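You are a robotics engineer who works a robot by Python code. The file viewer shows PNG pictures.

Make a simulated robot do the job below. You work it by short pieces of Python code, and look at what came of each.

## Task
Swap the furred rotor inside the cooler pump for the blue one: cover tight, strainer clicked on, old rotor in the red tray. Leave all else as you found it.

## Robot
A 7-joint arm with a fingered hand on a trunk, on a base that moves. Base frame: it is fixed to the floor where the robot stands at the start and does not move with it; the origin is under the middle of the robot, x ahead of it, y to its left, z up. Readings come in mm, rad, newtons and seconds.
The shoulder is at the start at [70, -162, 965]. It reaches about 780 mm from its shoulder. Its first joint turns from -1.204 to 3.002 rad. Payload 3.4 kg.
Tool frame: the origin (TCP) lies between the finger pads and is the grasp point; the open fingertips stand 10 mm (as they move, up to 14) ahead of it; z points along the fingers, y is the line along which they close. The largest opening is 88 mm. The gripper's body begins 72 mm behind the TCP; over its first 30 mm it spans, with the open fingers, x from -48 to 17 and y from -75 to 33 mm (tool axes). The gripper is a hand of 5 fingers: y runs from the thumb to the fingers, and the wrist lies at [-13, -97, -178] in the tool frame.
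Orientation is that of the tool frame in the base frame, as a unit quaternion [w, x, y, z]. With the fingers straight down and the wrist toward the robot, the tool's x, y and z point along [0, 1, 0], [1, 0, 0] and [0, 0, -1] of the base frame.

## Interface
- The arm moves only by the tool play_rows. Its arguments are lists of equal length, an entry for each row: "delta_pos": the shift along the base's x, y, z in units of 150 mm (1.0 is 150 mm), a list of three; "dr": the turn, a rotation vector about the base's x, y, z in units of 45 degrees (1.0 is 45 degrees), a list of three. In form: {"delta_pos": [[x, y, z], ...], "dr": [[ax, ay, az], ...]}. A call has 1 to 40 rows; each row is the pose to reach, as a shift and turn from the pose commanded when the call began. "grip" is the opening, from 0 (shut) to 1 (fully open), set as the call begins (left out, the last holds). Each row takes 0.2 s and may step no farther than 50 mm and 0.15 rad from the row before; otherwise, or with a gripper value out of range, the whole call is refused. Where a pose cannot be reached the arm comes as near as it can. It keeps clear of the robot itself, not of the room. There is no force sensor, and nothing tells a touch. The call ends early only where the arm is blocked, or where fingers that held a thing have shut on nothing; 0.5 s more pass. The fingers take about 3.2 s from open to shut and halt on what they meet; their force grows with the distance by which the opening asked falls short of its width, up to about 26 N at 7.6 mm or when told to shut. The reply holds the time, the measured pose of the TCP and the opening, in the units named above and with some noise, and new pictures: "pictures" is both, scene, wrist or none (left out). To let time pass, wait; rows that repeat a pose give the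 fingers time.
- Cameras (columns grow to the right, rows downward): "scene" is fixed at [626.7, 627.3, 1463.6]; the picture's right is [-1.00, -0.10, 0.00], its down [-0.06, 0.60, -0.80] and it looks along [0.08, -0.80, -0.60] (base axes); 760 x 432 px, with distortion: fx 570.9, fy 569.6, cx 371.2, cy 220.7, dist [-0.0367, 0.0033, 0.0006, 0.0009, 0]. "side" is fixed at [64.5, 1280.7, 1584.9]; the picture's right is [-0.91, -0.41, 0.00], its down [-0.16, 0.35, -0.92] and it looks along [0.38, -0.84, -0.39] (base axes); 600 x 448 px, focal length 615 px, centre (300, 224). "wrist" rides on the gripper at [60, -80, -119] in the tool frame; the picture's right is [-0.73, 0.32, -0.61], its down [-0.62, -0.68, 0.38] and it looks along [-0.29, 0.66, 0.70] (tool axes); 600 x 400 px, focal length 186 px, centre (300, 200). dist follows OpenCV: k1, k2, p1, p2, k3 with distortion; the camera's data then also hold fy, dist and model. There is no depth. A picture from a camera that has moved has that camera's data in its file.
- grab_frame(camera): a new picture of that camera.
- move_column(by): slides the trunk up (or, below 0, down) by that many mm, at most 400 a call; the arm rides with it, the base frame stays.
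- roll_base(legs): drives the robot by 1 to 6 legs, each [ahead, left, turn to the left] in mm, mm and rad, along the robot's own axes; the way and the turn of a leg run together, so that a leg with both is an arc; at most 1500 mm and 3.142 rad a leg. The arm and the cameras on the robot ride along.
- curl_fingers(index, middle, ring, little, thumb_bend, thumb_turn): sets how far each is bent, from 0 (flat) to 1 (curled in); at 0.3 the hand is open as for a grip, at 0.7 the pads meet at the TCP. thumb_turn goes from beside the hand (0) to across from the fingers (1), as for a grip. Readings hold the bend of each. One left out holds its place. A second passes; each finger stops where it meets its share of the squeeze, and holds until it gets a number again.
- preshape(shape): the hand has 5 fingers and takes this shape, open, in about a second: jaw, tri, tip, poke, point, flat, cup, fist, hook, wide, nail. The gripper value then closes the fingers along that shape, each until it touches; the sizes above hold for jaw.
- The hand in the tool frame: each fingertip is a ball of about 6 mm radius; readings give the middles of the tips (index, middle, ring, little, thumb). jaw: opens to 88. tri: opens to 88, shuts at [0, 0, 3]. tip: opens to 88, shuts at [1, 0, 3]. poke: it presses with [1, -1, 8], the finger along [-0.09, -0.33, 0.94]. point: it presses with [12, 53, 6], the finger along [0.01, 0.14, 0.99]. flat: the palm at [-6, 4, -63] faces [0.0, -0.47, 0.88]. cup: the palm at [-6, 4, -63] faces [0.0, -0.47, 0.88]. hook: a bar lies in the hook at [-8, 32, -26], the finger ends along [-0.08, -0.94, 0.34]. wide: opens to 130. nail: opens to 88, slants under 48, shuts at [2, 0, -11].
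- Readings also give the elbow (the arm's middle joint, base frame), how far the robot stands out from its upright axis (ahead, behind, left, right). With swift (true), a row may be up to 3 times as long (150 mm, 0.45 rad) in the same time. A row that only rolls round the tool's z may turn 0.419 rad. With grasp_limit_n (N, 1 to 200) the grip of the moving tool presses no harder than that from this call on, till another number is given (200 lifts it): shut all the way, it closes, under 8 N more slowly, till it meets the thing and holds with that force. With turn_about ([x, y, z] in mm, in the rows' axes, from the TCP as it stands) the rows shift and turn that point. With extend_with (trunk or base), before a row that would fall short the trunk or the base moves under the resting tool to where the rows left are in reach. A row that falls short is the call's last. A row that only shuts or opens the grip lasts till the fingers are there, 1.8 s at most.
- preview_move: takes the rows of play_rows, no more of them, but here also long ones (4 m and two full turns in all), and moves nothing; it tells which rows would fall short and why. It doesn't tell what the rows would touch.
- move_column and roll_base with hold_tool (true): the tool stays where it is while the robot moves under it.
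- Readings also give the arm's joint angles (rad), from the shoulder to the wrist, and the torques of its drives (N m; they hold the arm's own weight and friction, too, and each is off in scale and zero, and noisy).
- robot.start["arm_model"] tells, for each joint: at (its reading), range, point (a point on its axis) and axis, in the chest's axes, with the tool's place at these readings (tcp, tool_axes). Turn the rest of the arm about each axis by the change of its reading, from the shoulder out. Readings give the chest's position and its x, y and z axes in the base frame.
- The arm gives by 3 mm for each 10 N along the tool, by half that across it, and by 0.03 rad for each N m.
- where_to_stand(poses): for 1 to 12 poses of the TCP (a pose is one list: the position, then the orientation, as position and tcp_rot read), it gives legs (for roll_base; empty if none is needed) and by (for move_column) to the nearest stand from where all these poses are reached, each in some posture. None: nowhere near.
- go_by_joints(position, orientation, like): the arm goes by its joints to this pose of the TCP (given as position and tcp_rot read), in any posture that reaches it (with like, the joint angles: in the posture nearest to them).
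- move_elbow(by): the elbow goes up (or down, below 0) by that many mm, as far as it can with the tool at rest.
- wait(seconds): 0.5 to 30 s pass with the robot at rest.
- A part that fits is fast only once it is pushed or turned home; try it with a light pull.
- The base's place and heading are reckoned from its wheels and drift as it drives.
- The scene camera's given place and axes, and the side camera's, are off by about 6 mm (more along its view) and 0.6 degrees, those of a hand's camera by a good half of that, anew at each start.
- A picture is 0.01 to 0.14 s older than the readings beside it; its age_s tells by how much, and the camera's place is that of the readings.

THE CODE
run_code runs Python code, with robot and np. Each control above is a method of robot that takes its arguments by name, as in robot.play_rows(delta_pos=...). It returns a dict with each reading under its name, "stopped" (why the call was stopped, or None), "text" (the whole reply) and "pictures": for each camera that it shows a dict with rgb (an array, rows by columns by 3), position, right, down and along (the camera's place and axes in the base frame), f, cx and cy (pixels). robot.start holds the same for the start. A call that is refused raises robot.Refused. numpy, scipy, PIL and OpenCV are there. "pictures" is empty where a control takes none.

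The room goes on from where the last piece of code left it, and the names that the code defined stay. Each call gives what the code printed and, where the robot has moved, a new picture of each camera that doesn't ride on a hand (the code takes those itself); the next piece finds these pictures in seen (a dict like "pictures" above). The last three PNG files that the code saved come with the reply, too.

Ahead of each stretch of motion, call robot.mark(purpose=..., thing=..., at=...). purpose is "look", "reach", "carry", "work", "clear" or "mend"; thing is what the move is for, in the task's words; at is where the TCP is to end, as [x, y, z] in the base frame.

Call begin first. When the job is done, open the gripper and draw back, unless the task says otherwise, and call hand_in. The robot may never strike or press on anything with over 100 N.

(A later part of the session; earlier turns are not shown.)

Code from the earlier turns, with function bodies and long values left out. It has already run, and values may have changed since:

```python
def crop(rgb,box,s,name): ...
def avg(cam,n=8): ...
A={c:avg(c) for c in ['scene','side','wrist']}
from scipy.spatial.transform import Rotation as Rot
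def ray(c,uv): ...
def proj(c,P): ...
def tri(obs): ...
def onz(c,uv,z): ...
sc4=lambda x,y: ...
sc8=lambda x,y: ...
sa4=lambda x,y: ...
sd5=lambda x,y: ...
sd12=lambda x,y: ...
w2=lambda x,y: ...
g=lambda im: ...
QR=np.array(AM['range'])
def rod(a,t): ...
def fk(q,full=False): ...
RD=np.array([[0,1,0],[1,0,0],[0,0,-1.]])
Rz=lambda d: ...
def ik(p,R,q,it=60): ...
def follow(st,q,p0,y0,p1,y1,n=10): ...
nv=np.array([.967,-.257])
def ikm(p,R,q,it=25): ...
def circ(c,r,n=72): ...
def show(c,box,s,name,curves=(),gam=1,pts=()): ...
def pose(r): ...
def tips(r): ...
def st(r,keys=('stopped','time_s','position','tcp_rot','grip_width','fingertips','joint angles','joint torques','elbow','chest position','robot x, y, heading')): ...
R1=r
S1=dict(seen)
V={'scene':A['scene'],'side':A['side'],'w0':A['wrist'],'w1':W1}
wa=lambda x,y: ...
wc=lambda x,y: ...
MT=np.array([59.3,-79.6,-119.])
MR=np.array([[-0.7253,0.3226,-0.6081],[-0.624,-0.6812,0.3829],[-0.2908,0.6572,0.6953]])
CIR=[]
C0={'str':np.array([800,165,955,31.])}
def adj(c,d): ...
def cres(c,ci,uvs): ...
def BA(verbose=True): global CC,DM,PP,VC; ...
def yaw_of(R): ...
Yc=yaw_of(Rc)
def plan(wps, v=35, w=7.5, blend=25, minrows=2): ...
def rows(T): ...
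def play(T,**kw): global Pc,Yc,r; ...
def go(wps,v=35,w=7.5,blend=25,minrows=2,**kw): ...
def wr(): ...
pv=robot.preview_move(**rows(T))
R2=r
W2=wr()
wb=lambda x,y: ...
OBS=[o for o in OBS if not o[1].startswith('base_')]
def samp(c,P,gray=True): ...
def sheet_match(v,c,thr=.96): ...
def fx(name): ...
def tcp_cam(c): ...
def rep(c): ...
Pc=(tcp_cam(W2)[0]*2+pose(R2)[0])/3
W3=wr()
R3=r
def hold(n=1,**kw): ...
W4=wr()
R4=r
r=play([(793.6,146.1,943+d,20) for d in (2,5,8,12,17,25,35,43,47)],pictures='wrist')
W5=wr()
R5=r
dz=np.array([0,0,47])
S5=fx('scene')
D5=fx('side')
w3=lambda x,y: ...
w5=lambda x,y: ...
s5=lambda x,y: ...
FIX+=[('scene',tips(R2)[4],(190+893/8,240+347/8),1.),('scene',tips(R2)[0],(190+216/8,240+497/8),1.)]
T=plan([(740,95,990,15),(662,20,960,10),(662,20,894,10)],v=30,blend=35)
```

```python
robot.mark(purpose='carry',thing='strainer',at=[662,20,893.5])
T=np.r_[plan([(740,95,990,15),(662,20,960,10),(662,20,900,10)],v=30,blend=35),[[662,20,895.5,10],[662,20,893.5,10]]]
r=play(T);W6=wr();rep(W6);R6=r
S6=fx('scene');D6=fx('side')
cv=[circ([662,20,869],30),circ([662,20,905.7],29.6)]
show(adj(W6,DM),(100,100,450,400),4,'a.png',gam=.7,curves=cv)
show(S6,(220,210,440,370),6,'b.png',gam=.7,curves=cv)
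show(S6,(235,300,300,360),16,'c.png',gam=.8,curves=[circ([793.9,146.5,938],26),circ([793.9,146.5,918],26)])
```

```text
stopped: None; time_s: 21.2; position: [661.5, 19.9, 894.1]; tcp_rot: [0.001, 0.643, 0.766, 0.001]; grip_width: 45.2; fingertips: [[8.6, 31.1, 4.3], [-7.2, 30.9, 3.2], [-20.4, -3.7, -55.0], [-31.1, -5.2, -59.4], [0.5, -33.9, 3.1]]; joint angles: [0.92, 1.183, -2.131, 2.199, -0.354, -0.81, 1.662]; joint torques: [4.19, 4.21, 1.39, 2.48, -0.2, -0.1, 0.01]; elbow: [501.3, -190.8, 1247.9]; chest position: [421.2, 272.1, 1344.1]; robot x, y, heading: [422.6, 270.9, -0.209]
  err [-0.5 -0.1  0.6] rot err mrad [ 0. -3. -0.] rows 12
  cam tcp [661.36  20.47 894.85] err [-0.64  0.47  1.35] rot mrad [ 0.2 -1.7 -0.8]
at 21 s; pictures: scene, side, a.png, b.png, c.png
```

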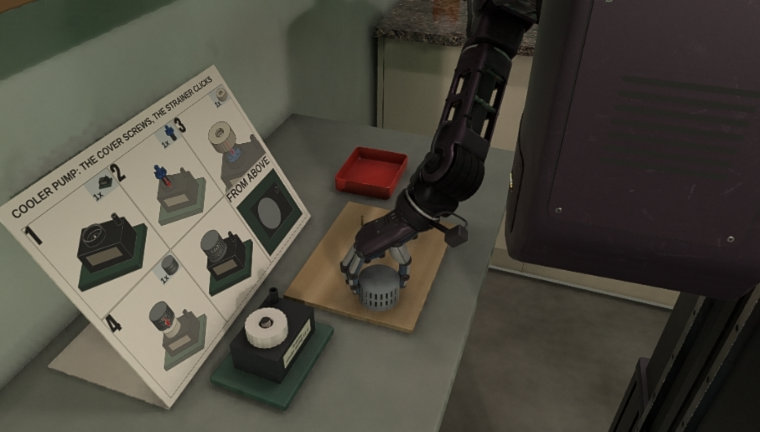

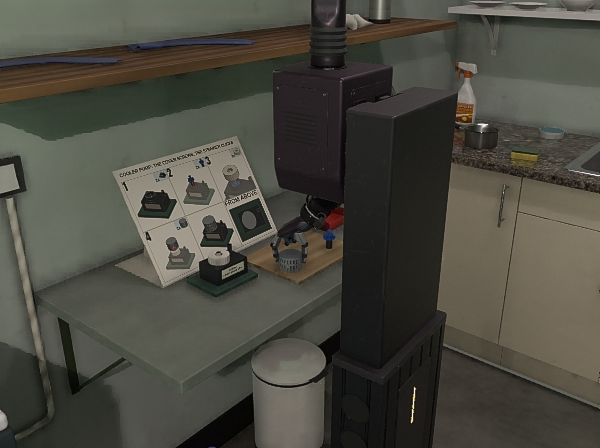

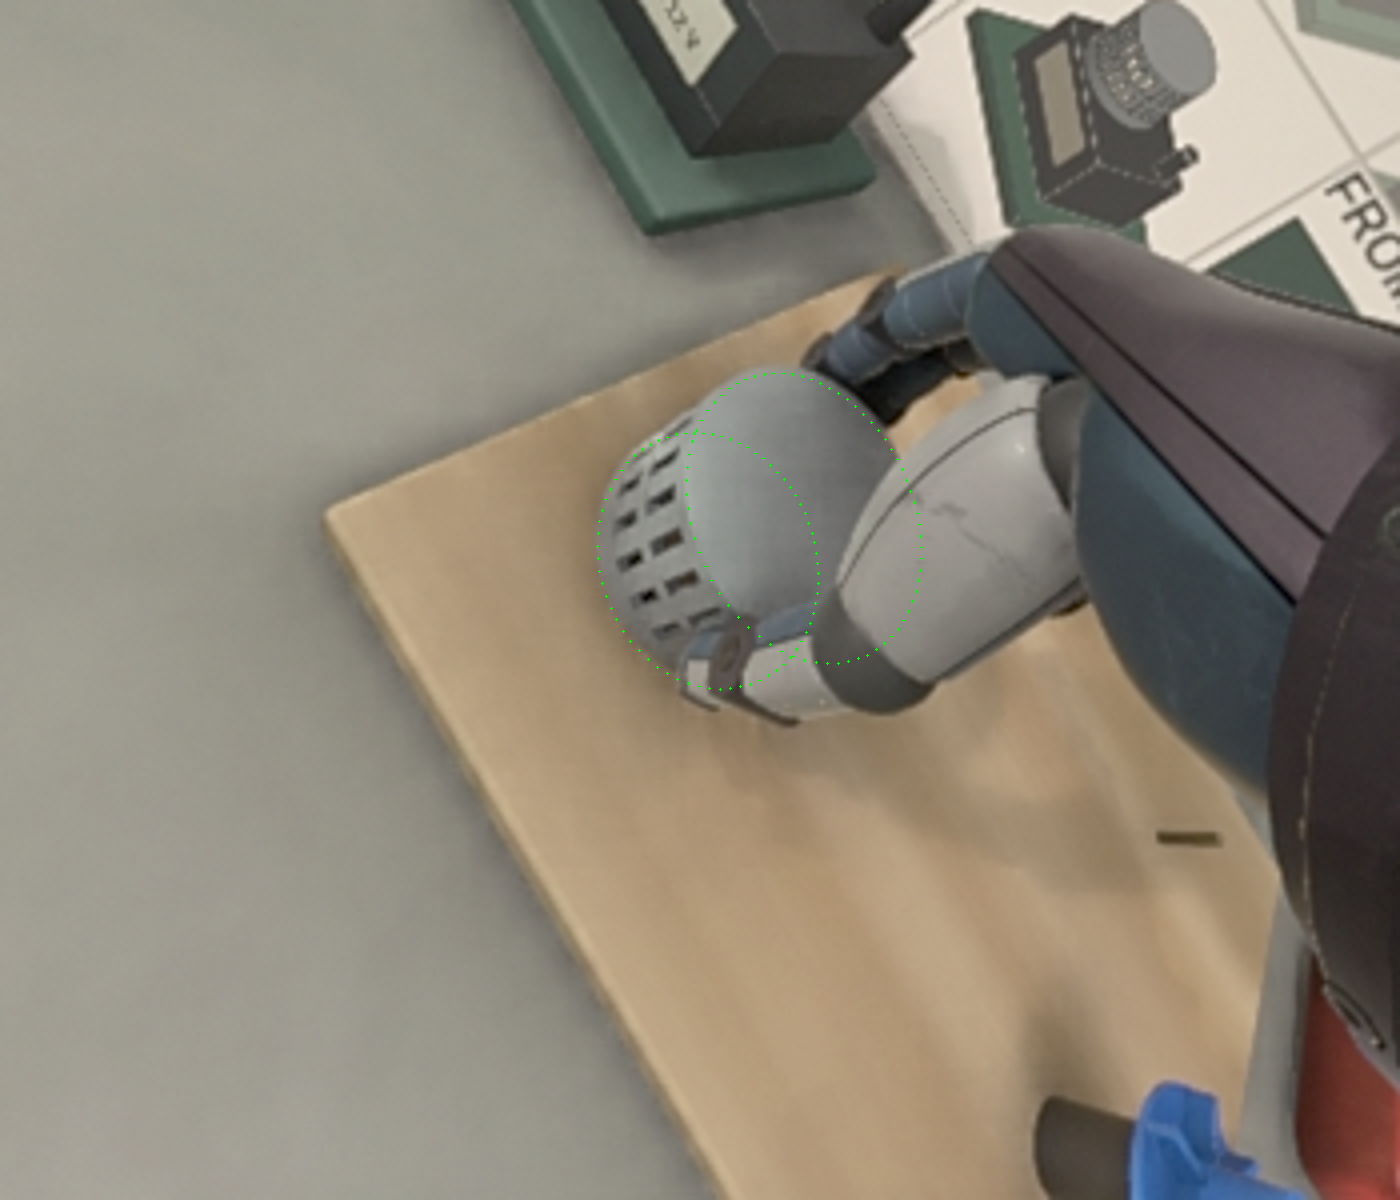

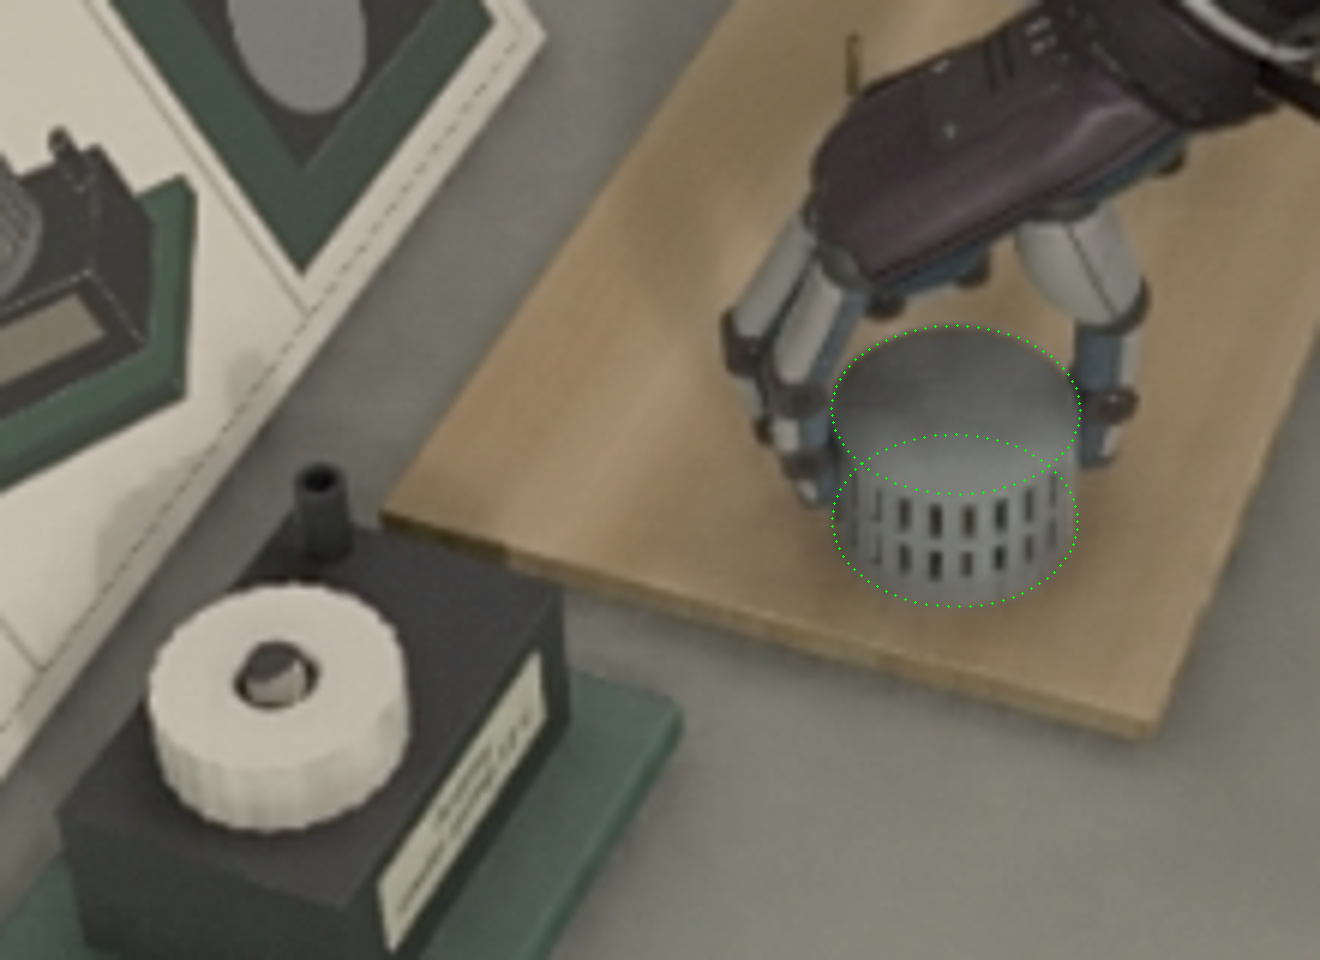

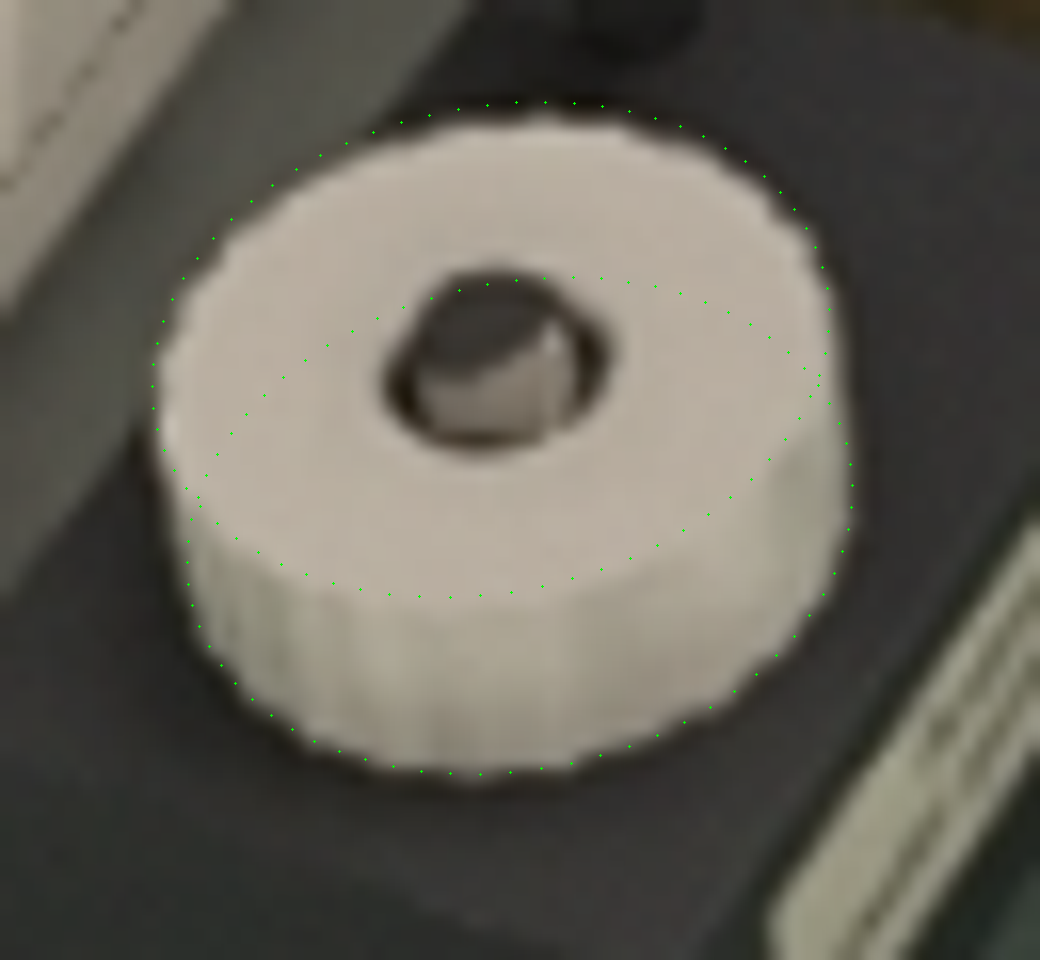

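```python
AXS=np.array([793.9,146.5])
for y0 in (-20,-35,-50):
    T2=np.array([(662,20,950,10),(*AXS,975,y0),(*AXS,931,y0)]+[(*AXS,932,y) for y in range(y0+15,330,15)],float)
    print(y0,robot.preview_move(**rows(T2))['text'].split('fingertips')[0],T2[-5:,3],len(T2))
```

```text
-20 every row is in reach
 [265. 280. 295. 310. 325.] 26
-35 would fall short: row 2 (row 2: joint 3, 6 at its end (1 is at the shoulder); short by 72.0 mm and 0.314 rad; another posture of the arm reaches the last pose; with extend_with the robot looks for a place from which the rows are in reach)
 [265. 280. 295. 310. 325.] 27
-50 would fall short: row 2, 3, 4 (row 2: joint 3, 6 at its end (1 is at the shoulder); short by 114.0 mm and 0.646 rad; another posture of the arm reaches the last pose; with extend_with the robot looks for a place from which the rows are in reach)
 [265. 280. 295. 310. 325.] 28
at 21 s; pictures: scene, side
```

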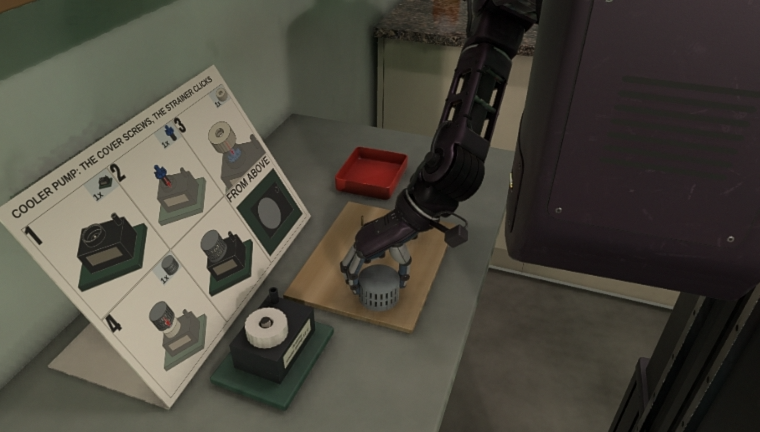

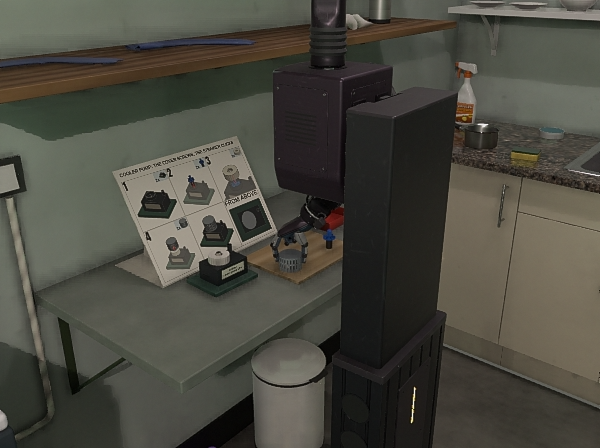

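```python
print('tab',[ (onz(VC['side'],u,863)[:2]@nv).round() for u in [(182,383),(33,292),(300,185),(437,224)]])
for z in (1370,1380,1390,1400,1410):
    print(z,'side top front',[(onz(VC['side'],u,z)[:2]@nv).round() for u in [(456,21.5),(0,89)]],'side bottom front',[(onz(VC['side'],u,z)[:2]@nv).round() for u in [(456,28),(0,103)]],'wrist back',[(onz(VC['w0'],w2(*u),z)[:2]@nv).round() for u in [(1062,0),(1200,245)]])
Ch=np.array([422.6,272,1342.6]);Rh=Rz(-11.95)
q=np.array(R4['joint angles'])
for mode in (0,1):
    q=np.array(R4['joint angles'])
    for y in list(range(20,-20,-5))+list(range(-15,330,5)):
        q=(ik(Rh.T@(np.r_[AXS,932]-Ch),Rh.T@Rz(y)@RD,q) if mode==0 else ikm(Rh.T@(np.r_[AXS,932]-Ch),Rh.T@Rz(y)@RD,q,8))[0]
        e=Rh@fk(q,True)[2][3]+Ch
        if y%30==0:print(mode,y,q.round(2),e.round(),'n',round(e[:2]@nv))
```

```text
tab [np.float64(496.0), np.float64(1037.0), np.float64(1028.0), np.float64(487.0)]
1370 side top front [np.float64(847.0), np.float64(873.0)] side bottom front [np.float64(730.0), np.float64(752.0)] wrist back [np.float64(1003.0), np.float64(992.0)]
1380 side top front [np.float64(793.0), np.float64(819.0)] side bottom front [np.float64(682.0), np.float64(703.0)] wrist back [np.float64(1043.0), np.float64(1031.0)]
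1390 side top front [np.float64(740.0), np.float64(764.0)] side bottom front [np.float64(635.0), np.float64(655.0)] wrist back [np.float64(1082.0), np.float64(1069.0)]
1400 side top front [np.float64(687.0), np.float64(710.0)] side bottom front [np.float64(587.0), np.float64(606.0)] wrist back [np.float64(1122.0), np.float64(1108.0)]
1410 side top front [np.float64(634.0), np.float64(655.0)] side bottom front [np.float64(539.0), np.float64(557.0)] wrist back [np.float64(1161.0), np.float64(1147.0)]
0 0 [ 1.17  0.6  -2.06  2.1   0.18 -1.23  1.78] [ 664.  -99. 1226.] n 668
0 0 [ 1.39  0.46 -2.35  2.1   0.2  -1.18  2.06] [ 705.  -72. 1272.] n 701
0 30 [ 1.52  0.5  -2.5   2.04 -0.01 -0.71  1.82] [ 701.  -88. 1305.] n 701
0 60 [ 1.58  0.51 -2.54  1.89 -0.15 -0.2   1.56] [ 701.  -90. 1321.] n 701
0 90 [ 1.58  0.44 -2.52  1.69 -0.28  0.27  1.34] [ 714.  -73. 1323.] n 709
0 120 [ 1.55  0.33 -2.48  1.48 -0.42  0.69  1.1 ] [ 732.  -42. 1315.] n 718
0 150 [ 1.53  0.18 -2.46  1.32 -0.56  1.    0.83] [ 749.    0. 1307.] n 724
0 180 [ 1.52  0.04 -2.49  1.26 -0.73  1.19  0.56] [ 760.   43. 1306.] n 724
0 210 [ 1.55 -0.08 -2.54  1.32 -0.93  1.24  0.32] [ 766.   78. 1313.] n 720
0 240 [ 1.58 -0.14 -2.54  1.48 -1.25  1.24  0.17] [ 767.   95. 1321.] n 718
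0 270 [ 1.59 -0.14 -2.54  1.69 -1.63  1.25  0.06] [ 768.   96. 1326.] n 718
0 300 [ 1.58 -0.06 -2.54  1.89 -2.08  1.31 -0.1 ] [ 766.   72. 1322.] n 722
1 0 [ 1.13  0.62 -2.01  2.1   0.18 -1.24  1.73] [ 656. -102. 1218.] n 661
1 0 [ 1.32  0.51 -2.25  2.1   0.19 -1.2   1.96] [ 691.  -84. 1256.] n 690
1 30 [ 1.29  0.68 -2.16  2.04  0.19 -0.74  1.37] [ 656. -122. 1257.] n 666
1 60 [ 1.46  0.63 -2.33  1.89  0.54 -0.24  0.75] [ 677. -113. 1294.] n 683
1 90 [ 1.61  0.4  -2.58  1.69 -0.05  0.27  1.13] [ 720.  -64. 1330.] n 713
1 120 [ 1.4   0.46 -2.17  1.48 -0.84  0.83  1.37] [ 707.  -71. 1277.] n 702
1 150 [ 1.38  0.31 -2.15  1.32 -0.91  1.15  1.02] [ 730.  -30. 1270.] n 713
1 180 [ 1.45  0.12 -2.32  1.26 -0.9   1.28  0.65] [ 753.   23. 1287.] n 722
1 210 [ 1.5  -0.01 -2.41  1.32 -1.07  1.32  0.38] [ 762.   60. 1299.] n 722
1 240 [ 1.53 -0.08 -2.45  1.48 -1.34  1.33  0.19] [ 765.   79. 1309.] n 720
1 270 [ 1.56 -0.09 -2.47  1.69 -1.69  1.32  0.05] [ 766.   81. 1316.] n 720
1 300 [ 1.56 -0.03 -2.5   1.89 -2.1   1.35 -0.12] [ 765.   64. 1316.] n 723
at 21 s; pictures: none, as the robot has not moved
```

```python
nv2=np.array([PP['b_near_l'][1]-PP['b_near_r'][1],-(PP['b_near_l'][0]-PP['b_near_r'][0])]);nv2/=np.linalg.norm(nv2);print(nv2)
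for z in (1360,1370,1380,1390,1400,1410):
    print(z,'scene bottom front',[(onz(VC['scene'],u,z)[:2]@nv2).round() for u in [(0,12),(33,0)]],'side bottom front',[(onz(VC['side'],u,z)[:2]@nv2).round() for u in [(456,28),(0,103)]],'side top back',[(onz(VC['side'],u,z)[:2]@nv2).round() for u in [(0,58),(320,23)]])
def sph(c,p,rad):
    a=np.linspace(0,6.283,60)[:,None];return np.array(p)+rad*(np.cos(a)*c['right']+np.sin(a)*c['down'])
e0=robot.start['elbow']
c=dict(VC['side']);c['rgb']=A['side']['rgb'];show(c,(400,60,600,220),6,'a.png',[sph(c,e0,50)],.6,[e0])
c=dict(VC['side']);c['rgb']=S1['side']['rgb'];show(c,(300,0,470,110),7,'b.png',[sph(c,R1['elbow'],50)],.6,[R1['elbow']])
show(VC['scene'],(0,0,120,60),8,'c.png',gam=.6)
```

```text
[ 0.96492413 -0.26252889]
1360 scene bottom front [np.float64(764.0), np.float64(765.0)] side bottom front [np.float64(783.0), np.float64(796.0)] side top back [np.float64(1341.0), np.float64(1304.0)]
1370 scene bottom front [np.float64(731.0), np.float64(731.0)] side bottom front [np.float64(735.0), np.float64(747.0)] side top back [np.float64(1268.0), np.float64(1232.0)]
1380 scene bottom front [np.float64(698.0), np.float64(698.0)] side bottom front [np.float64(686.0), np.float64(698.0)] side top back [np.float64(1194.0), np.float64(1160.0)]
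1390 scene bottom front [np.float64(665.0), np.float64(665.0)] side bottom front [np.float64(638.0), np.float64(649.0)] side top back [np.float64(1120.0), np.float64(1088.0)]
1400 scene bottom front [np.float64(632.0), np.float64(632.0)] side bottom front [np.float64(590.0), np.float64(600.0)] side top back [np.float64(1046.0), np.float64(1016.0)]
1410 scene bottom front [np.float64(598.0), np.float64(599.0)] side bottom front [np.float64(541.0), np.float64(552.0)] side top back [np.float64(973.0), np.float64(944.0)]
at 21 s; pictures: a.png, b.png, c.png
```

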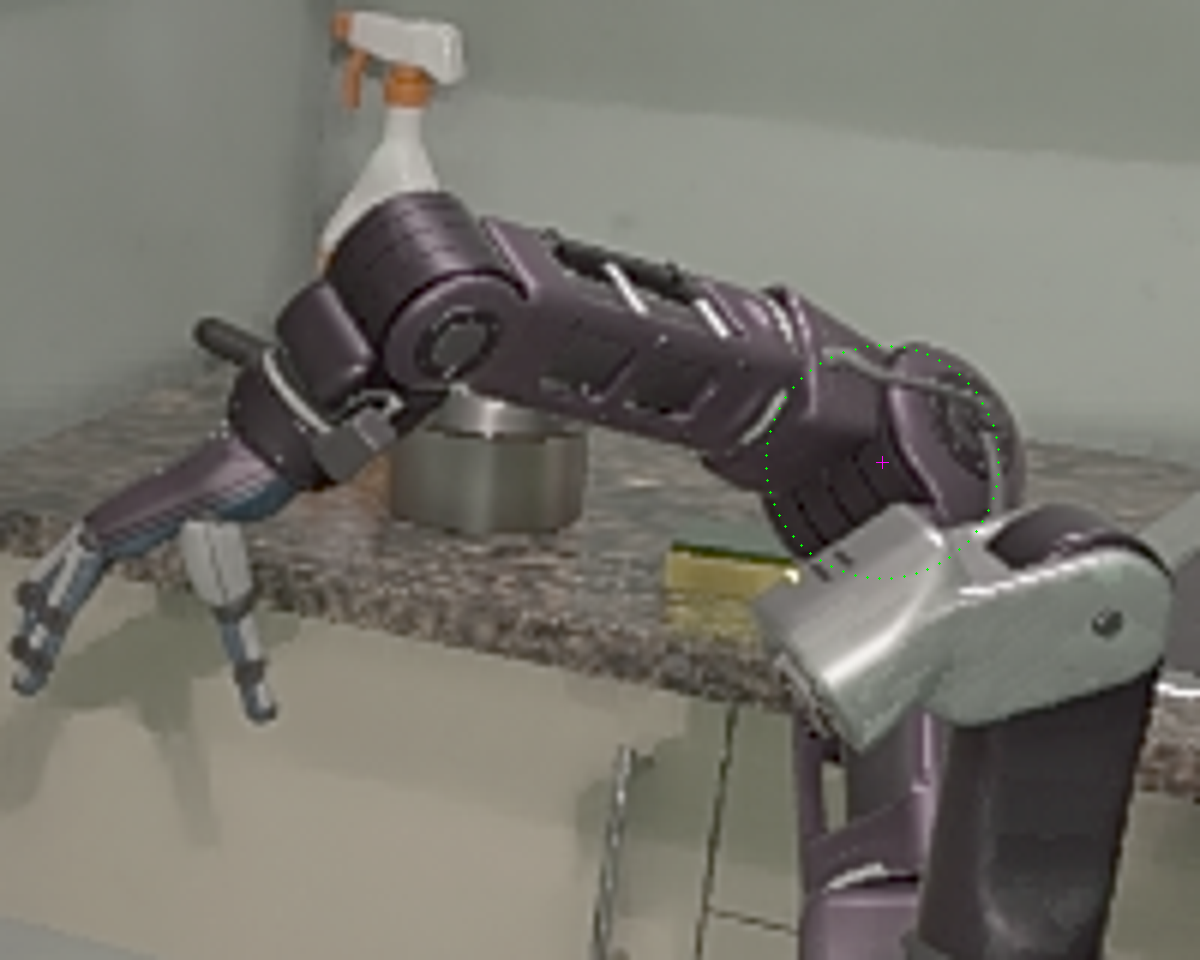

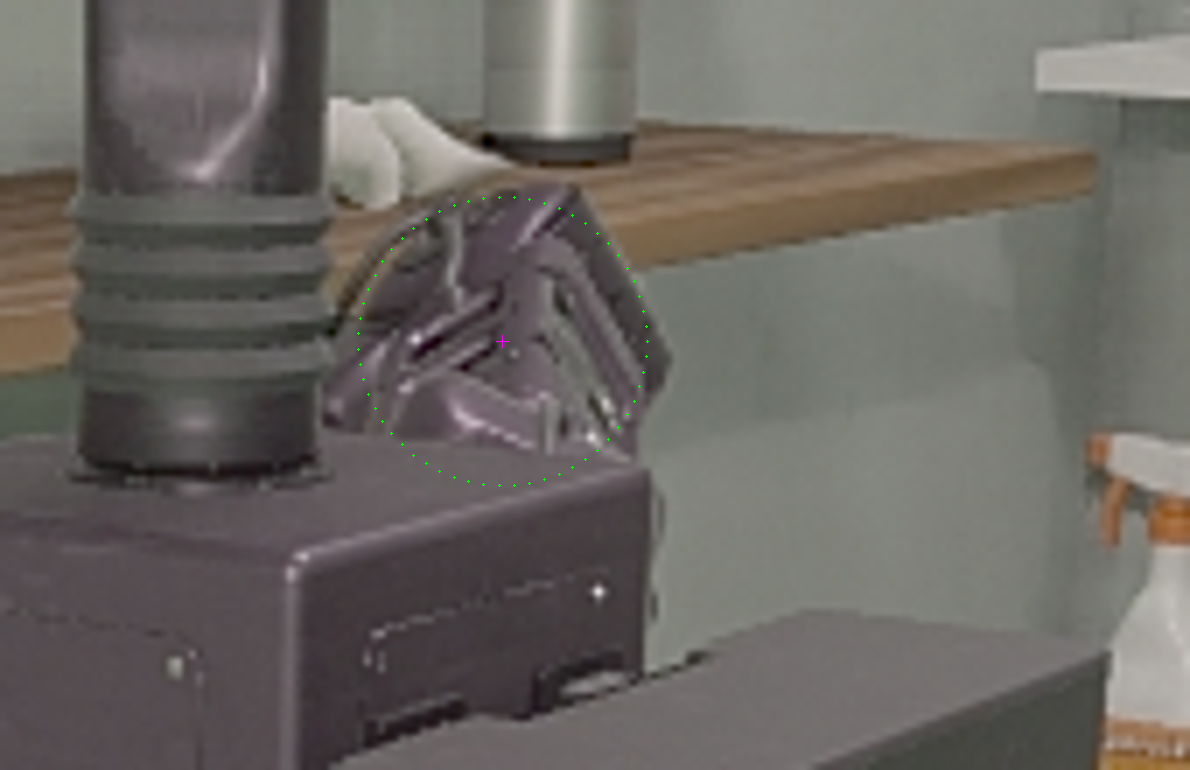

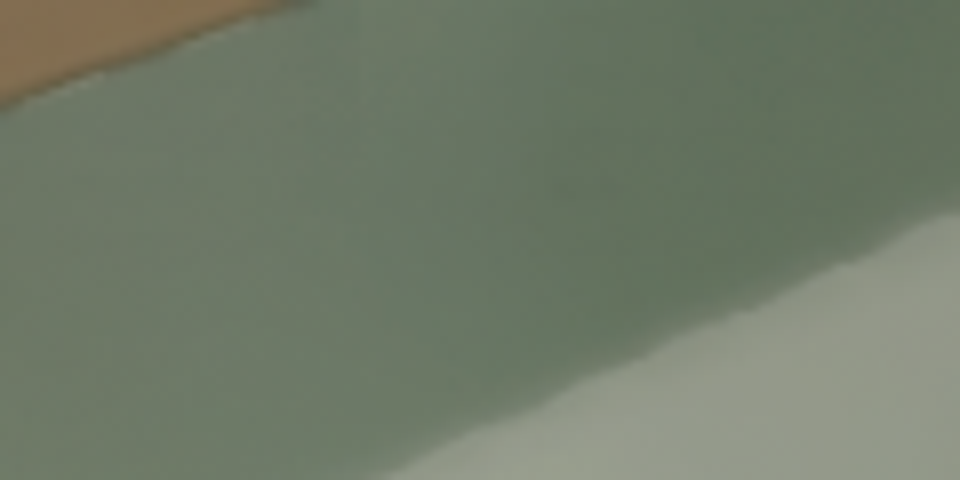

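```python
print({k:v for k,v in pv.items() if k!='pictures'})
def clear(q,Ch):
    P,R,ps,axs=fk(q,True);e=Rh@ps[3]+Ch;a=Rh@axs[3];u=np.cross(a,[0,0,1]);u/=np.linalg.norm(u);w=np.cross(a,u)
    t=np.linspace(0,6.283,24)[:,None];X=np.concatenate([e+s*45*a+43*(np.cos(t)*u+np.sin(t)*w) for s in(-1,0,1)])
    dn=697-X[:,:2]@nv2;dz=1378-X[:,2]
    return np.where((dn>0)&(dz>0),np.hypot(dn,dz),np.maximum(dn,dz)).min(),e
def manifold(p,R,q):
    out=[q]
    for sg in(1,-1):
        qq=q.copy();prev=None
        for k in range(60):
            P,Rc_,ps,axs=fk(qq,True);J=np.r_[np.cross(axs,P-ps).T/200,axs.T];n=np.linalg.svd(J)[2][-1]
            n=n*sg*np.sign(n[2]) if prev is None else n*np.sign(n@prev);prev=n
            e=np.r_[(p-P)/200,Rot.from_matrix(R@Rc_.T).as_rotvec()];qq=qq+.06*n+np.linalg.pinv(J)@e
            if (qq<QR[:,0]).any() or (qq>QR[:,1]).any():break
            out.append(qq.copy())
    return out
for zc in (1342,1312,1287):
    C=np.array([422.6,272,zc]);q=np.array(R4['joint angles']);s=''
    for y in list(range(20,-20,-5))+list(range(-15,330,5)):
        p=Rh.T@(np.r_[AXS,934]-C);R=Rh.T@Rz(y)@RD;q,m=ikm(p,R,q,10)
        if y%45==0 or y==-15:
            cl=[clear(x,C)[0] for x in manifold(p,R,q)];s+=f" {y}:m{m:.2f} c{clear(q,C)[0]:.0f}/{min(cl):.0f}"
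    print(zc,s)
```

```text
{'stopped': None, 'text': 'every row is in reach\nfingertips at the last pose, as now bent (base frame): [[839.0, 167.0, 987.0], [845.0, 154.0, 986.0], [849.0, 141.0, 989.0], [852.0, 128.0, 1005.0], [748.0, 128.0, 988.0]]', 'every row is in reach': '', 'fingertips at the last pose, as now bent (base frame)': [[839.0, 167.0, 987.0], [845.0, 154.0, 986.0], [849.0, 141.0, 989.0], [852.0, 128.0, 1005.0], [748.0, 128.0, 988.0]]}
1342  0:m0.17 c103/9 -15:m0.01 c67/10 -15:m0.04 c51/7 0:m0.21 c61/7 45:m0.41 c57/-4 90:m0.01 c-11/-12 135:m0.37 c52/-4 180:m0.14 c26/3 225:m0.09 c10/-5 270:m0.09 c-1/-14 315:m0.05 c4/-1
1312  0:m0.13 c100/9 -15:m0.04 c48/7 -15:m0.05 c40/5 0:m0.19 c60/9 45:m0.41 c67/2 90:m-0.03 c-11/-11 135:m0.36 c60/0 180:m0.14 c30/4 225:m0.09 c11/-4 270:m0.10 c-3/-16 315:m0.06 c1/-9
1287  0:m0.12 c95/7 -15:m0.05 c39/3 -15:m0.06 c35/5 0:m0.18 c59/10 45:m0.38 c75/5 90:m0.56 c83/-2 135:m0.30 c80/4 180:m0.12 c34/7 225:m0.07 c15/-4 270:m-0.09 c-3/-3 315:m-0.15 c-17/-17
at 21 s; pictures: none, as the robot has not moved
```

```python
def sim(q,a,b,n=20,C=Ch,f=None):
    for s in np.linspace(0,1,n+1)[1:]:
        x=np.array(a)*(1-s)+np.array(b)*s;q=(f or ik)(Rh.T@(x[:3]-C),Rh.T@Rz(x[3])@RD,q)[0]
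    return q
J=lambda r:np.array(r['joint angles'])
print(sim(J(R1),(768,-20,1081,-12),(794,145,990,20)).round(2),J(R2))
print(sim(J(R2),(794,145,990,20),(794,146,943,20)).round(2),J(R3))
print(sim(J(R5),(794,145,990,20),(662,20,894,10)).round(2),J(R6))
for rr,x in((R2,(794,145,990,20)),(R3,(794,146,943,20)),(R6,(662,20,894,10))):
    M=manifold(Rh.T@(np.array(x[:3])-Ch),Rh.T@Rz(x[3])@RD,J(rr));mid=QR.mean(1);hw=(QR[:,1]-QR[:,0])/2
    for nm,fn in(('sq',lambda q:(((q-mid)/hw)**2).sum()),('p4',lambda q:(((q-mid)/hw)**4).sum()),('p8',lambda q:(((q-mid)/hw)**8).sum())):
        print(nm,min(M,key=fn).round(2))
for zc in(1342,1300):
  C=np.array([422.6,272,zc])
  q=sim(J(R6),(662,20,894,10),(794,146,931,-5),C=C)
  for y in range(-5,180,15):
    c,e=clear(q,C);print(y,q.round(2),e.round(),round(c));q=sim(q,(794,146,931,y),(794,146,931,y+15),6,C=C)
```

```text
[ 1.6   0.59 -2.38  2.23  0.22 -0.91  1.75] [ 1.436  0.693 -2.154  2.236  0.309 -0.974  1.513]
[ 1.3   0.66 -2.16  2.11  0.18 -0.92  1.54] [ 1.302  0.654 -2.166  2.108  0.176 -0.929  1.552]
[ 1.03  1.15 -2.27  2.2  -0.39 -0.82  1.75] [ 0.92   1.183 -2.131  2.199 -0.354 -0.81   1.662]
sq [ 0.66  0.77 -1.22  2.23  0.42 -1.21  0.81]
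p4 [ 0.92  0.81 -1.54  2.23  0.41 -1.12  1.03]
p8 [ 1.09  0.8  -1.74  2.23  0.38 -1.07  1.17]
sq [ 0.5   0.72 -1.16  2.11  0.33 -1.11  0.73]
p4 [ 0.66  0.76 -1.36  2.11  0.32 -1.06  0.88]
p8 [ 0.85  0.77 -1.6   2.11  0.29 -1.01  1.06]
sq [-0.21  1.12 -0.76  2.2   0.01 -0.71  0.92]
p4 [-0.03  1.18 -1.    2.2  -0.08 -0.71  1.09]
p8 [ 0.    1.19 -1.04  2.2  -0.09 -0.71  1.12]
-5 [ 1.04  0.62 -1.9   2.1   0.18 -1.33  1.71] [ 646. -100. 1198.] 126
10 [ 1.11  0.68 -1.97  2.09  0.17 -1.09  1.54] [ 642. -115. 1218.] 107
25 [ 1.2   0.71 -2.05  2.06  0.21 -0.84  1.35] [ 644. -125. 1238.] 86
40 [ 1.31  0.7  -2.17  2.    0.28 -0.57  1.15] [ 654. -126. 1262.] 59
55 [ 1.45  0.63 -2.34  1.92  0.36 -0.31  0.99] [ 675. -114. 1291.] 26
70 [ 1.57  0.51 -2.51  1.83  0.37 -0.04  0.91] [ 701.  -90. 1319.] -2
85 [ 1.59  0.45 -2.53  1.72 -0.23  0.2   1.34] [ 712.  -76. 1323.] -6
100 [ 1.58  0.4  -2.52  1.62 -0.31  0.42  1.24] [ 720.  -63. 1321.] -4
115 [ 1.56  0.34 -2.5   1.51 -0.37  0.62  1.12] [ 730.  -46. 1317.] 0
130 [ 1.55  0.27 -2.49  1.42 -0.44  0.8   0.99] [ 739.  -27. 1313.] 4
145 [ 1.53  0.2  -2.48  1.34 -0.51  0.95  0.86] [ 747.   -5. 1309.] 8
160 [ 1.53  0.12 -2.49  1.29 -0.59  1.07  0.72] [ 754.   17. 1306.] 10
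175 [ 1.53  0.05 -2.5   1.26 -0.68  1.16  0.59] [ 759.   38. 1306.] 11
-5 [ 1.22  0.62 -1.98  2.22  0.29 -1.38  1.79] [ 667. -104. 1197.] 122
10 [ 1.28  0.68 -2.05  2.21  0.27 -1.14  1.6 ] [ 659. -119. 1216.] 105
25 [ 1.37  0.72 -2.13  2.18  0.29 -0.87  1.4 ] [ 655. -129. 1236.] 85
40 [ 1.48  0.71 -2.24  2.12  0.35 -0.6   1.19] [ 661. -130. 1259.] 60
55 [ 1.61  0.64 -2.4   2.03  0.42 -0.32  1.02] [ 677. -118. 1289.] 28
70 [ 1.7   0.53 -2.54  1.94  0.81 -0.06  0.52] [ 698.  -95. 1314.] 3
85 [ 1.5   0.67 -2.18  1.83  1.94 -0.43 -0.93] [ 672. -121. 1265.] 53
100 [ 1.42  0.64 -2.05  1.73  2.07 -0.68 -1.28] [ 676. -114. 1249.] 70
115 [ 1.39  0.58 -2.    1.63  2.13 -0.88 -1.53] [ 688.  -99. 1241.] 77
130 [ 1.39  0.5  -1.98  1.53  2.15 -1.06 -1.74] [ 702.  -80. 1238.] 80
145 [ 1.39  0.42 -1.98  1.46  2.14 -1.22 -1.93] [ 716.  -59. 1236.] 82
160 [ 1.39  0.35 -1.99  1.41  2.1  -1.35 -2.11] [ 728.  -38. 1237.] 81
175 [ 1.46  0.25 -2.12  1.38  2.13 -1.38 -2.32] [ 743.  -12. 1252.] 64
at 21 s; pictures: none, as the robot has not moved
```

```python
robot.mark(purpose='clear',thing='strainer',at=[662,20,925])
r=hold(grip=0.85);W7=wr()
robot.mark(purpose='reach',thing='cover',at=[*AXS,931])
r=go([(662,20,960,10),(*AXS,975,-5),(*AXS,931.5,-10)],v=32,blend=25);W8=wr();rep(W8);R8=r
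print(clear(J(r),Ch))
cv=[circ([*AXS,937],25.7),circ([*AXS,918.3],25.7)]
show(adj(W8,DM),(180,130,380,330),6,'a.png',pts=tips(r),gam=.7,curves=cv)
show(fx('scene'),(190,250,420,380),6,'b.png',pts=tips(r),gam=.7,curves=cv+[circ([662,20,905.7],29.6)])
```

```text
stopped: None; time_s: 22.5; position: [661.3, 20.1, 893.8]; tcp_rot: [0.002, 0.643, 0.766, 0.001]; grip_width: 74.1; fingertips: [[7.0, 43.4, 3.1], [-6.7, 43.1, 4.5], [-20.8, -4.6, -48.4], [-29.9, -7.3, -52.4], [-0.4, -45.5, 2.1]]; joint angles: [0.916, 1.182, -2.129, 2.199, -0.356, -0.812, 1.663]; joint torques: [4.65, 3.88, 1.79, 2.5, -0.35, 0.02, 0.06]; elbow: [500.6, -188.5, 1248.0]; chest position: [421.3, 271.8, 1344.1]; robot x, y, heading: [422.6, 270.9, -0.209]
  err [-0.7  0.1  0.3] rot err mrad [-1. -4. -0.] rows 1
stopped: None; time_s: 25.2; position: [796.2, 148.0, 931.1]; tcp_rot: [-0.002, 0.767, 0.641, 0.001]; grip_width: 74.0; fingertips: [[7.0, 43.4, 3.1], [-6.7, 43.1, 4.5], [-20.4, -5.8, -45.7], [-30.0, -6.4, -52.0], [0.1, -44.5, 2.0]]; joint angles: [1.035, 0.583, -1.894, 2.084, 0.199, -1.405, 1.792]; joint torques: [8.94, 0.63, 2.96, 2.22, -0.56, -0.06, 0.04]; elbow: [653.8, -90.8, 1194.2]; chest position: [421.8, 272.8, 1342.3]; robot x, y, heading: [422.6, 270.9, -0.209]
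  err [ 2.3  1.5 -0.4] rot err mrad [ 4.  1. -4.] rows 11
  cam tcp [796.98 147.45 932.1 ] err [3.08 0.95 0.6 ] rot mrad [ 3.5  2.2 -2.2]
(np.float64(126.5010318980817), array([ 652.27899584,  -91.04442618, 1196.19694269]))
at 25 s; pictures: scene, side, a.png, b.png
```

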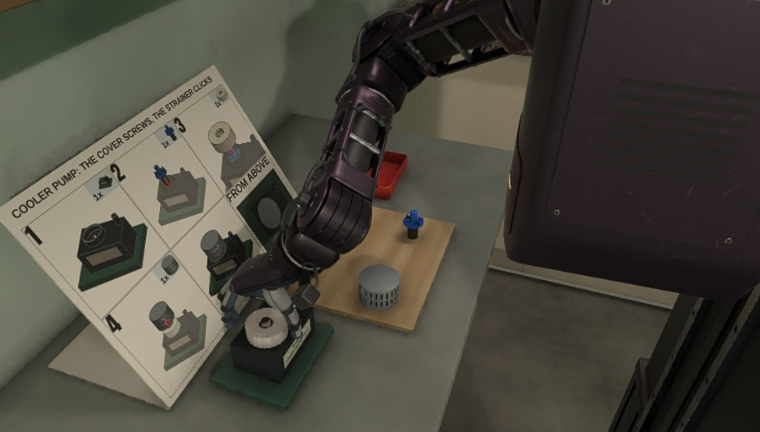

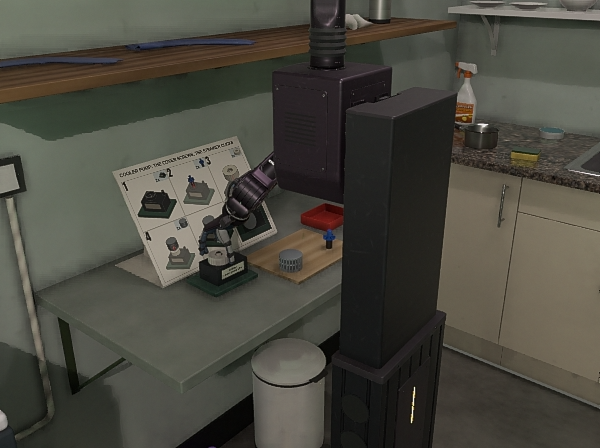

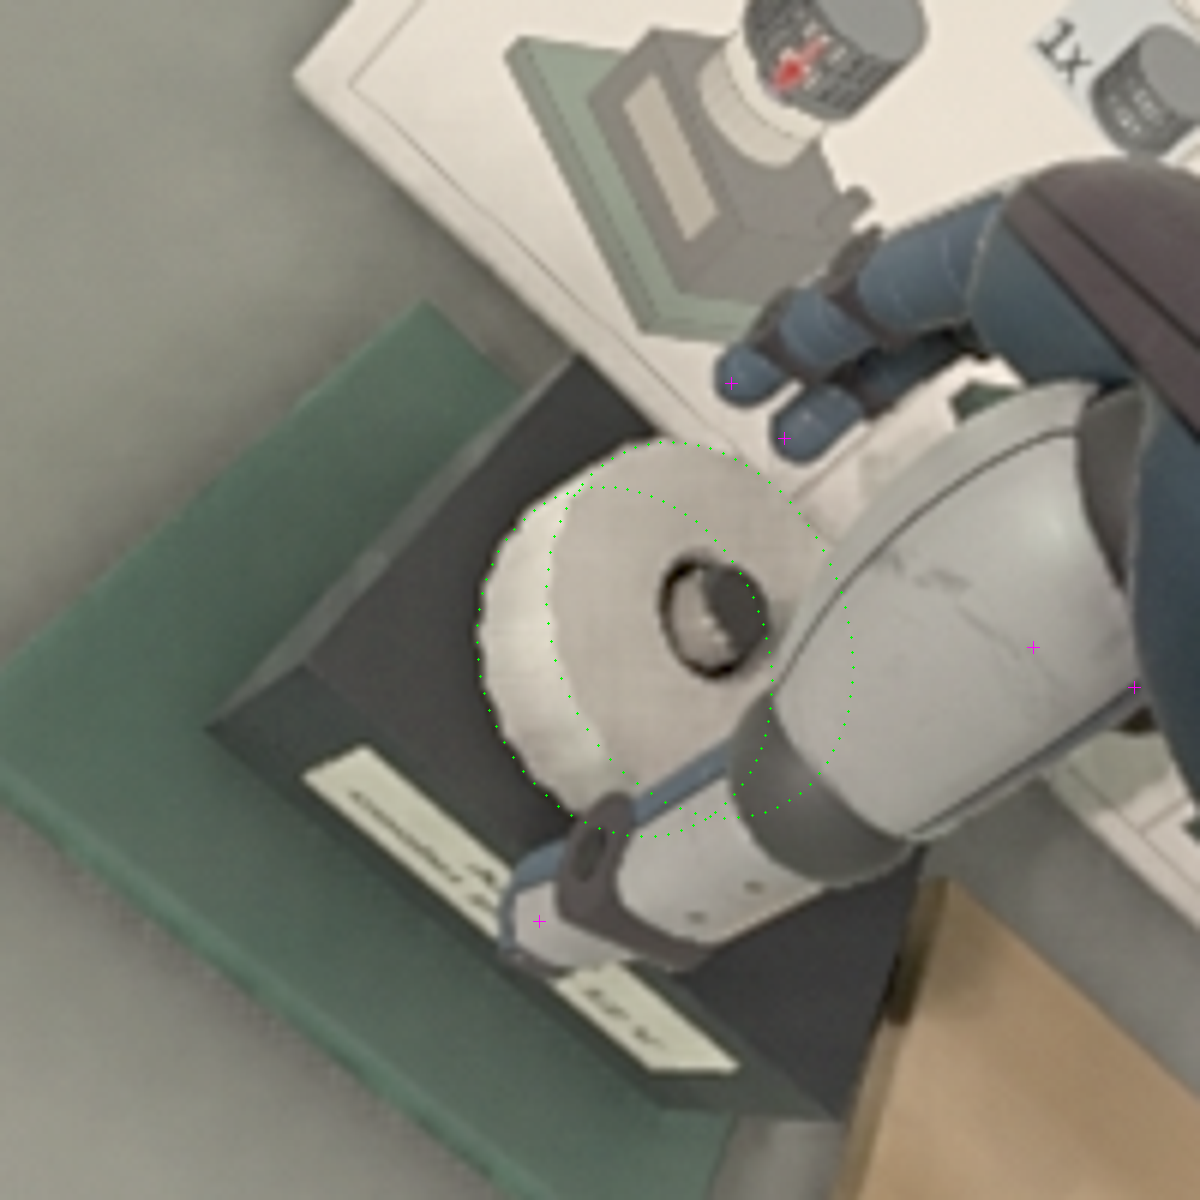

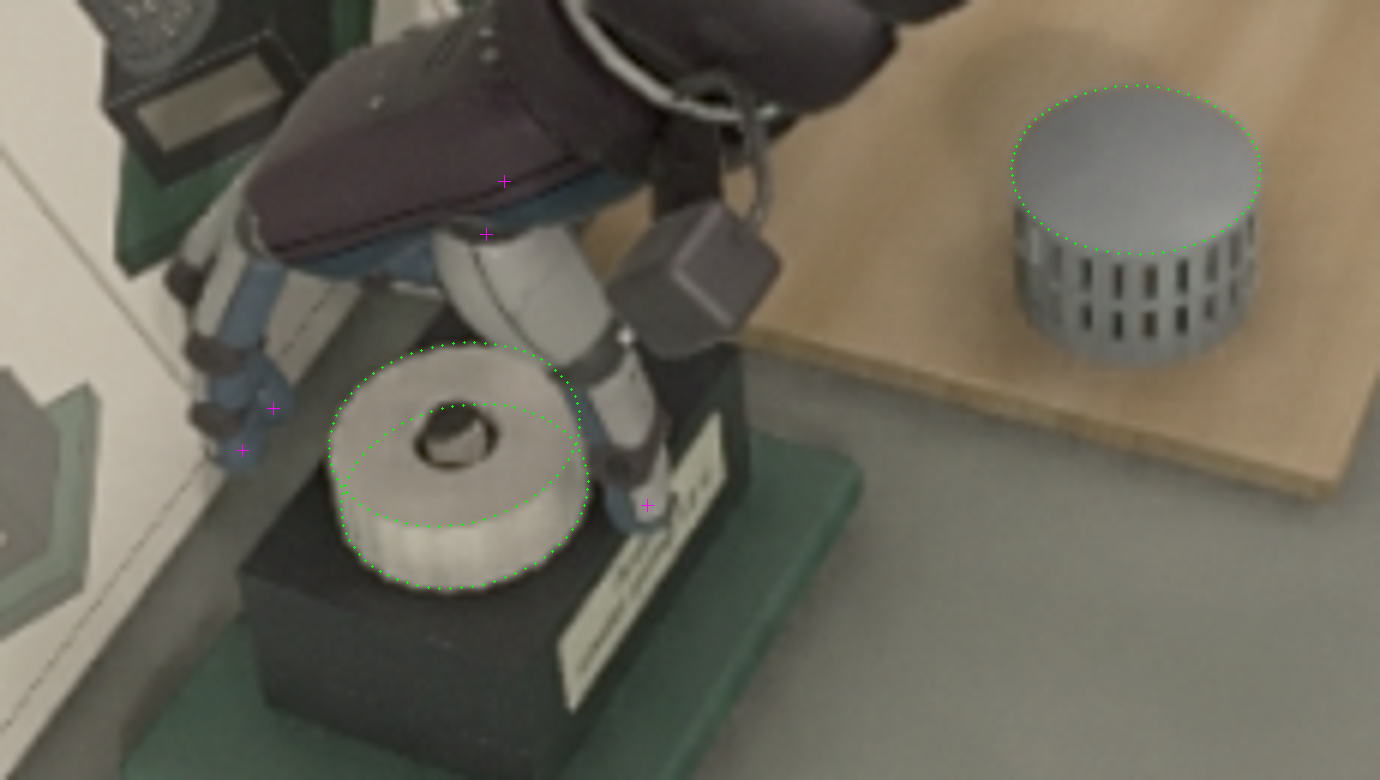

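```python
def meas(r,c): return (pose(r)[0]+tcp_cam(c)[0])/2
Pc=meas(R8,W8);Pc[2]=931.5
r=play([(*AXS,931.3,-8)],grip=0.70);W9=wr();rep(W9);R9=r
show(adj(W9,DM),(180,130,380,330),6,'a.png',pts=tips(r),gam=.7,curves=cv)
```

```text
stopped: None; time_s: 25.9; position: [792.4, 145.0, 931.9]; tcp_rot: [-0.001, 0.756, 0.655, 0.0]; grip_width: 61.8; fingertips: [[7.4, 36.3, 3.0], [-7.8, 38.1, 2.5], [-20.4, -5.8, -45.7], [-30.0, -6.4, -52.0], [0.0, -37.0, 3.2]]; joint angles: [1.037, 0.604, -1.906, 2.101, 0.183, -1.379, 1.772]; joint torques: [8.48, 0.24, 3.15, 2.2, -0.47, -0.04, 0.09]; elbow: [645.5, -94.4, 1198.3]; chest position: [421.5, 272.5, 1342.3]; robot x, y, heading: [422.6, 270.9, -0.209]
  err [-1.5 -1.5  0.6] rot err mrad [ 2.  1. -3.] rows 1
  cam tcp [792.02 144.73 931.06] err [-1.88 -1.77 -0.24] rot mrad [ 5.2 -0.3 -1.2]
at 26 s; pictures: scene, side, a.png
```

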